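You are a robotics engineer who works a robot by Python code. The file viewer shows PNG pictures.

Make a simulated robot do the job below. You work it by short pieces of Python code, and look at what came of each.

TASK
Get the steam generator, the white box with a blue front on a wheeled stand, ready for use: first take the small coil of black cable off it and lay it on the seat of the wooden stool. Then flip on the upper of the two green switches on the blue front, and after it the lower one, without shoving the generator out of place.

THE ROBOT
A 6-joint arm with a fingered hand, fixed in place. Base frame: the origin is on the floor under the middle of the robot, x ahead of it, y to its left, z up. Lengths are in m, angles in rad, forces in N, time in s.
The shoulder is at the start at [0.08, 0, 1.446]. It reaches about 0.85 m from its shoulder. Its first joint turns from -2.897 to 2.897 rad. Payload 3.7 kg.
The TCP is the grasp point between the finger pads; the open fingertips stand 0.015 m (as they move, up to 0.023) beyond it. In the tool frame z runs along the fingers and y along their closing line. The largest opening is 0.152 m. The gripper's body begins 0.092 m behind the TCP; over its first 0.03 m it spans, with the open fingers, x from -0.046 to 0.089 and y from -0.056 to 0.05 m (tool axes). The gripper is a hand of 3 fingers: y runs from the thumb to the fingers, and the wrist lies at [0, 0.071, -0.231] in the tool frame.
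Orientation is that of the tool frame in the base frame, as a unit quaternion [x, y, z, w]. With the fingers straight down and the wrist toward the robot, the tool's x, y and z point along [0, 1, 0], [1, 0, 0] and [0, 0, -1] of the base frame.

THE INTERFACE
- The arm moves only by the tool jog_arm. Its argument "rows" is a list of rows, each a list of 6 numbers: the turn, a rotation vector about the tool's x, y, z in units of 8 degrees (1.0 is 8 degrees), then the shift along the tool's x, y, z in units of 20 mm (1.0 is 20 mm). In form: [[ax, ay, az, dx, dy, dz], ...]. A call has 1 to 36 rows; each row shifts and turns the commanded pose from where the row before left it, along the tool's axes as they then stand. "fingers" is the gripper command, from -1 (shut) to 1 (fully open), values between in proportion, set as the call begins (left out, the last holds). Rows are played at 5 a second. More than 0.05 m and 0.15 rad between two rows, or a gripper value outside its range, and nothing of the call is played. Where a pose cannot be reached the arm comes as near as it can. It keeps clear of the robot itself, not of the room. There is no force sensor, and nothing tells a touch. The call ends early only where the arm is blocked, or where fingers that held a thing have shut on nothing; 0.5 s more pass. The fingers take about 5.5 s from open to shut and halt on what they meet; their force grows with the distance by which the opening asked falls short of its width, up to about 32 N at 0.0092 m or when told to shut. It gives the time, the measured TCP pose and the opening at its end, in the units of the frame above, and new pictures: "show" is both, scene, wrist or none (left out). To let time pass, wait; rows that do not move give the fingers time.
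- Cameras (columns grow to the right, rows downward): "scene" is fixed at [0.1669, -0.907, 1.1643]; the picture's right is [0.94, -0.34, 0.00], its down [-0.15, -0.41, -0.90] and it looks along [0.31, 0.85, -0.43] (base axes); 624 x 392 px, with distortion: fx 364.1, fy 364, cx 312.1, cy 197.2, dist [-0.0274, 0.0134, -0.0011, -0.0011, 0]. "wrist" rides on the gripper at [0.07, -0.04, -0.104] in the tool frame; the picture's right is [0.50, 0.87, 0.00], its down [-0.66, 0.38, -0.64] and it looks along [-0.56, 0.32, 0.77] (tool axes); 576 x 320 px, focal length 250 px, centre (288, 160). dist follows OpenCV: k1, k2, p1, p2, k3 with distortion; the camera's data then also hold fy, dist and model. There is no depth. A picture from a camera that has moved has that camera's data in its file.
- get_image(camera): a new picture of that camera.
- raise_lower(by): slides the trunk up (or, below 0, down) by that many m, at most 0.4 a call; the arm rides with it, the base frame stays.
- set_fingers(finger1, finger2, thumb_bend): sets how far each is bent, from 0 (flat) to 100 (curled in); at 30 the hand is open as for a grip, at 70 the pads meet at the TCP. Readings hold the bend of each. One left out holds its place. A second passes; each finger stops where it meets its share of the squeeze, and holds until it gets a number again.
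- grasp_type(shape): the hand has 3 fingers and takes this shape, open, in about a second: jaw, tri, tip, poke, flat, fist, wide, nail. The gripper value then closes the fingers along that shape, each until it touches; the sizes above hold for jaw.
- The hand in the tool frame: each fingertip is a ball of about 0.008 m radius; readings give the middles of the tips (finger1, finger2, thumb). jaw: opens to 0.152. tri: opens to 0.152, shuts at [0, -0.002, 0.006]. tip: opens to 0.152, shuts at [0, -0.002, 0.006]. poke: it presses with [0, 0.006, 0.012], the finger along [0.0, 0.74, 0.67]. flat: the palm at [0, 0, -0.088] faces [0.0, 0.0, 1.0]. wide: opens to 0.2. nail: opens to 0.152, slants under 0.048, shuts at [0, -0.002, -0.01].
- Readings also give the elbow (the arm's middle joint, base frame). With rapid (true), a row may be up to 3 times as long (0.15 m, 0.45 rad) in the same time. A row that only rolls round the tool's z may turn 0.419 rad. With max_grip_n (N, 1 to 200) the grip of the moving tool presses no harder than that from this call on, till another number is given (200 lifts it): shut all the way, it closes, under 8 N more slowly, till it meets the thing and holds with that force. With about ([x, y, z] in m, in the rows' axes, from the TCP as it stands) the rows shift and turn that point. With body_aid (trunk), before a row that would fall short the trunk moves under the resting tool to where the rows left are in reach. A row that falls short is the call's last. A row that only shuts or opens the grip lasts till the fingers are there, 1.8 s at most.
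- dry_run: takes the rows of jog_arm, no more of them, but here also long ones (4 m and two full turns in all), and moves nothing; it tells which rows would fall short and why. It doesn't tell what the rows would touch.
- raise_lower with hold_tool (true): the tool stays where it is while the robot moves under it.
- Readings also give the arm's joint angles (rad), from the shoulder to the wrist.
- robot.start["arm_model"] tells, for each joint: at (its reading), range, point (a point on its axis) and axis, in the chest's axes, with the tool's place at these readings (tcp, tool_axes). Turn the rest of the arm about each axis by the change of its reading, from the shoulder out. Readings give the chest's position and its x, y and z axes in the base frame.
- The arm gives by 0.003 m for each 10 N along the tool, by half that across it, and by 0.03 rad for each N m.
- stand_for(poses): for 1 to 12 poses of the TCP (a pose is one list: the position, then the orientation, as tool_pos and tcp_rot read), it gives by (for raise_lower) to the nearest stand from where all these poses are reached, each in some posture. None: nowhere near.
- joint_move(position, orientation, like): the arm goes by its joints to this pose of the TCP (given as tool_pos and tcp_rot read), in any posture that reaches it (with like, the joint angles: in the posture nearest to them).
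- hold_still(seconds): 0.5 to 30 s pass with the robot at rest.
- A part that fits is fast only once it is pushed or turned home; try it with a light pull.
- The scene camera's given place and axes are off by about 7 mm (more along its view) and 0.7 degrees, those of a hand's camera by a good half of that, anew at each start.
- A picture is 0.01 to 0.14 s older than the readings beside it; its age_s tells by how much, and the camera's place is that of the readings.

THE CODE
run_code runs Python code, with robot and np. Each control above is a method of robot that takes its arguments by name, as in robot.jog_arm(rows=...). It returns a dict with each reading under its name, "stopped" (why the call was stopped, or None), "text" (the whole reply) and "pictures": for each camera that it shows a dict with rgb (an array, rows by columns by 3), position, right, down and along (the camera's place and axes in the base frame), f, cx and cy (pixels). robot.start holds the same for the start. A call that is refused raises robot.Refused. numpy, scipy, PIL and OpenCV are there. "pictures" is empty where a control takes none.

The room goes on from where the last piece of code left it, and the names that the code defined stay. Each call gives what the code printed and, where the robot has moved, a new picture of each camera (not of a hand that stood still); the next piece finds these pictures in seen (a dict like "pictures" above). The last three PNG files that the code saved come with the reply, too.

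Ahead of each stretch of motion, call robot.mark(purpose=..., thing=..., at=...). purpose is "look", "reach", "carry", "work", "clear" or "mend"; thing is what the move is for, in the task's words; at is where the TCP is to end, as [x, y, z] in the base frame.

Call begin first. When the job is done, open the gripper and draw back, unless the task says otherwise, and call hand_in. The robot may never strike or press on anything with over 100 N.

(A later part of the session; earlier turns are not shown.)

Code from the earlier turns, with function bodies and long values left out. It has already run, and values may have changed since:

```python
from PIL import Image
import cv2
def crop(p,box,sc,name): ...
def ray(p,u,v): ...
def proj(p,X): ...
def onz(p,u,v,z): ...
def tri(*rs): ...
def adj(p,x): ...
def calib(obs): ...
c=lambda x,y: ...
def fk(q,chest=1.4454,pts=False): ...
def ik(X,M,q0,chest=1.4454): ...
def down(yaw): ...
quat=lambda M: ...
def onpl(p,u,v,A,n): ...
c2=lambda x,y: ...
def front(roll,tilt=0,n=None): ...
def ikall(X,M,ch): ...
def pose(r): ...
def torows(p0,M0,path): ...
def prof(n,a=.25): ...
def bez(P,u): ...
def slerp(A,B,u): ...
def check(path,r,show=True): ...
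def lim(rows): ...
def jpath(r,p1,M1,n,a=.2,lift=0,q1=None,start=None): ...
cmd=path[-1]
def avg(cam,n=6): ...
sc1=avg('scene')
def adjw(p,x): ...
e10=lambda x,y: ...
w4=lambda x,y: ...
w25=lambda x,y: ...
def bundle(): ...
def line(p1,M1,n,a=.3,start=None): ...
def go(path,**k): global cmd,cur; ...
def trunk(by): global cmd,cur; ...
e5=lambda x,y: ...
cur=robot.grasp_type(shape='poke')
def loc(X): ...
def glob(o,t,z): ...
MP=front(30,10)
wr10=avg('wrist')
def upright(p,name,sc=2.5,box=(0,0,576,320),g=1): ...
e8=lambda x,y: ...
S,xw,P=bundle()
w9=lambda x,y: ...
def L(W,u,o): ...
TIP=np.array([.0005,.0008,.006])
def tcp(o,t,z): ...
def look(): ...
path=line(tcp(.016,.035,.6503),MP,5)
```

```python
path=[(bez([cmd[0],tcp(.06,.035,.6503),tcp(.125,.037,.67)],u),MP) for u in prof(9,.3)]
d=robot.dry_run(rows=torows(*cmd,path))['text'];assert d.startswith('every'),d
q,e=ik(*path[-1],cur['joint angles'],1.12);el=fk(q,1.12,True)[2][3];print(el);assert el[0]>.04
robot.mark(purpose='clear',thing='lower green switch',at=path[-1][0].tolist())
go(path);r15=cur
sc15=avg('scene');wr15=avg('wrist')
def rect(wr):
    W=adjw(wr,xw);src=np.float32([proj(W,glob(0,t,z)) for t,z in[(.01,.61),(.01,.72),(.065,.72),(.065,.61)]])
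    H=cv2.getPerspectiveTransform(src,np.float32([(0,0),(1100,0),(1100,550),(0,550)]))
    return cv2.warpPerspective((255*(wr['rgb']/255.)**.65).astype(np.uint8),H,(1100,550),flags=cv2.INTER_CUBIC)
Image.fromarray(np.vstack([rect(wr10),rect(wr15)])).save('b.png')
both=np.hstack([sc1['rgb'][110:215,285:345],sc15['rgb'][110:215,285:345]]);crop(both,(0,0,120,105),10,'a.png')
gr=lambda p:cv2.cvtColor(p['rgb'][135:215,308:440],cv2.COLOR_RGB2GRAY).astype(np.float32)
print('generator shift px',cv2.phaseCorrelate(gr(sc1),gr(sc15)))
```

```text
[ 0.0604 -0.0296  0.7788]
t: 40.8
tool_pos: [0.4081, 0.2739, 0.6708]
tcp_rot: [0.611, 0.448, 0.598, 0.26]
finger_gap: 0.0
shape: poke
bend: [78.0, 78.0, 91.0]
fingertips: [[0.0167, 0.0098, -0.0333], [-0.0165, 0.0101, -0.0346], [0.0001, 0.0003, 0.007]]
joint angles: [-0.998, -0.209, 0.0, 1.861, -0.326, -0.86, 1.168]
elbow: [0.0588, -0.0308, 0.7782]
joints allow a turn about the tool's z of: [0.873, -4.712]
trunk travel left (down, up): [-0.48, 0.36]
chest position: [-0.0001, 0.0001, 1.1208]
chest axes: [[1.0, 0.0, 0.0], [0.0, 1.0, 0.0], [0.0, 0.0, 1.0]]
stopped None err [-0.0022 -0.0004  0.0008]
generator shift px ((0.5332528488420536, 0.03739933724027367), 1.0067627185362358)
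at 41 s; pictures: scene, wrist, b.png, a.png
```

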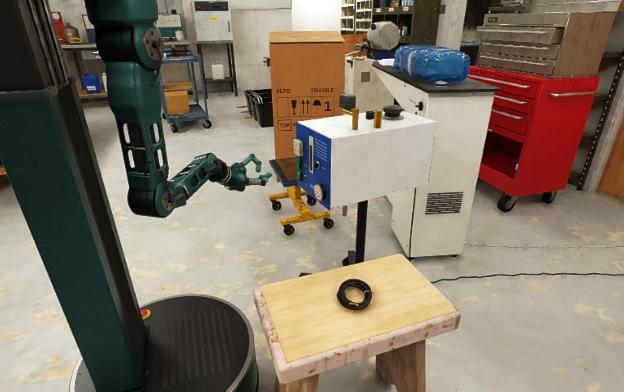

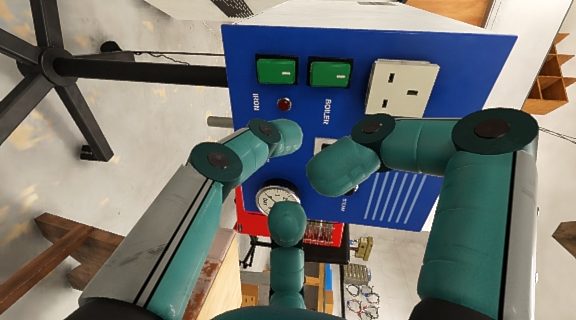

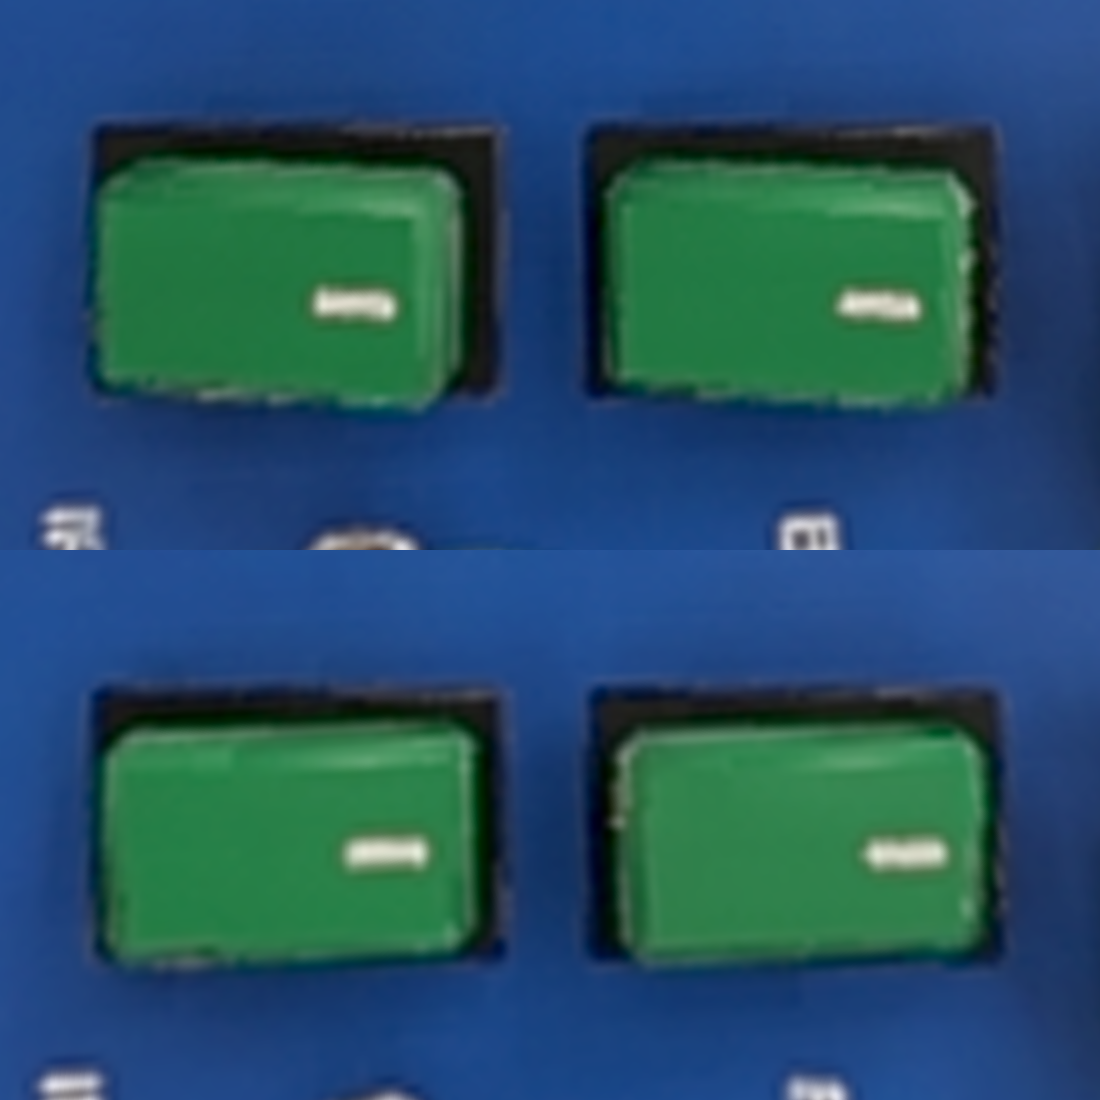

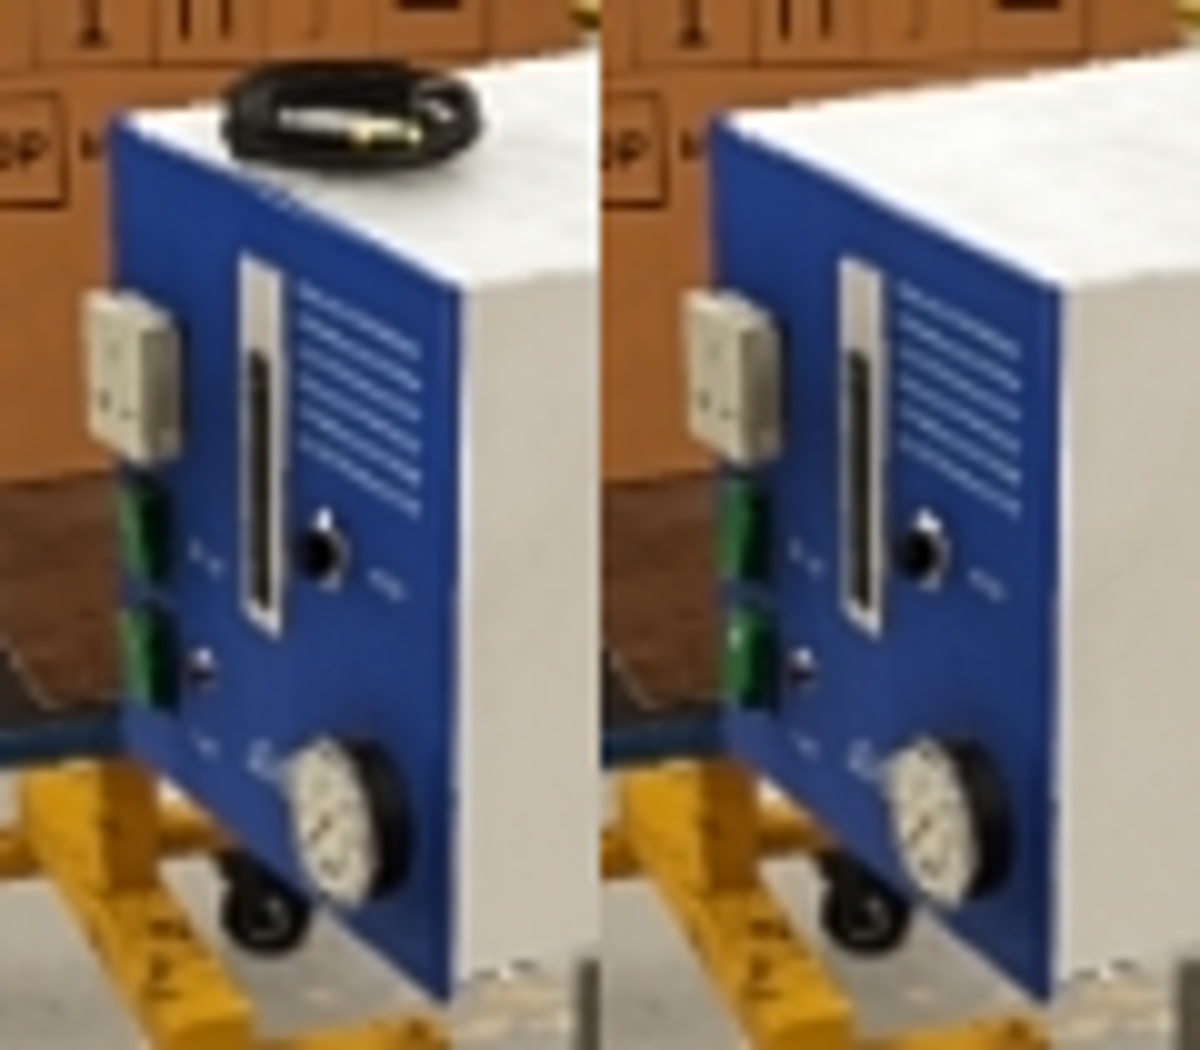

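```python
robot.mark(purpose='clear',thing='steam generator',at=cmd[0].tolist())
cur=robot.grasp_type(shape='jaw');print(cur['text'])
crop(avg('wrist'),(0,0,576,320),2.5,'b.png')
```

```text
t: 41.7
tool_pos: [0.409, 0.2737, 0.671]
tcp_rot: [0.611, 0.448, 0.598, 0.261]
finger_gap: 0.1481
shape: jaw
bend: [31.0, 31.0, 31.0]
fingertips: [[0.0718, 0.0407, 0.0054], [-0.0709, 0.0408, 0.0073], [-0.0004, -0.0835, 0.0071]]
joint angles: [-0.998, -0.208, 0.0, 1.859, -0.326, -0.86, 1.169]
elbow: [0.0606, -0.0295, 0.7789]
trunk travel left (down, up): [-0.48, 0.36]
chest position: [-0.0001, 0.0001, 1.1208]
chest axes: [[1.0, 0.0, 0.0], [0.0, 1.0, 0.0], [0.0, 0.0, 1.0]]
at 42 s; pictures: scene, wrist, b.png
```

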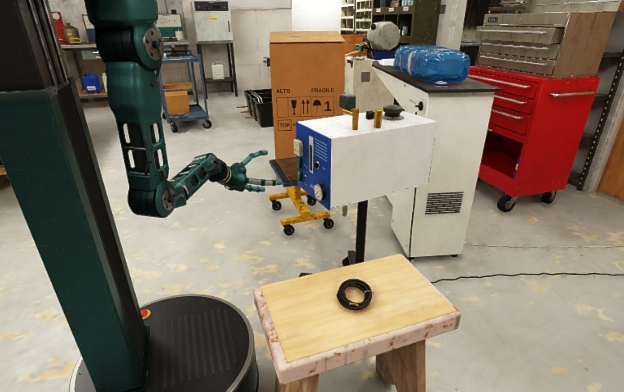

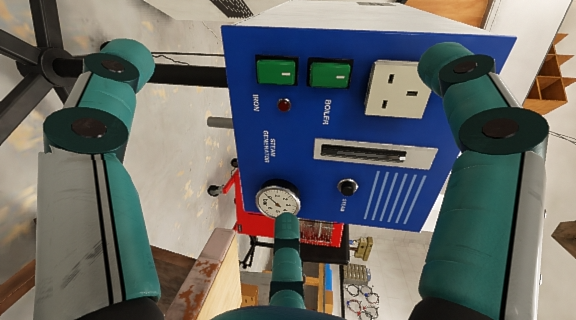

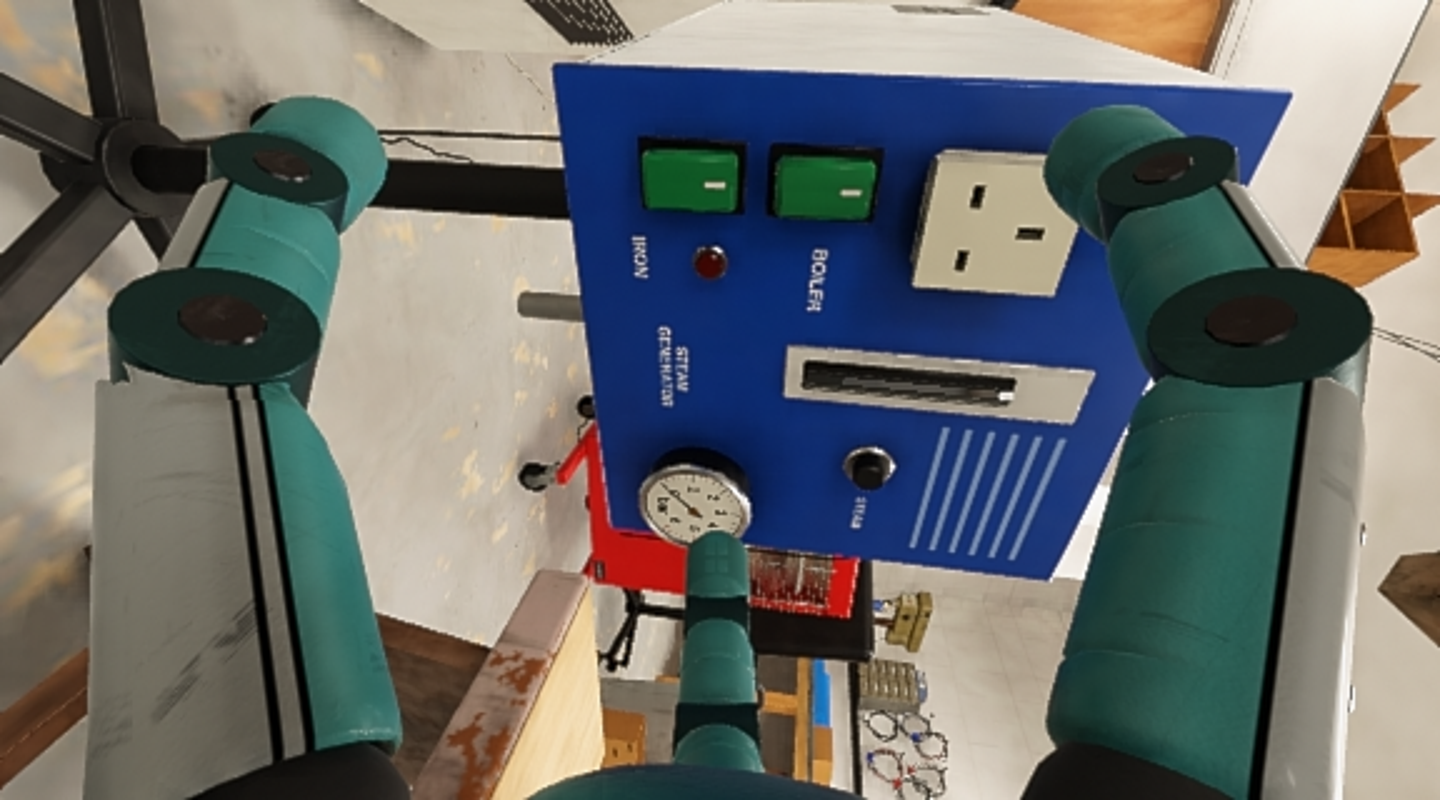

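Request:
hand_in()

```text
Handed in.
```

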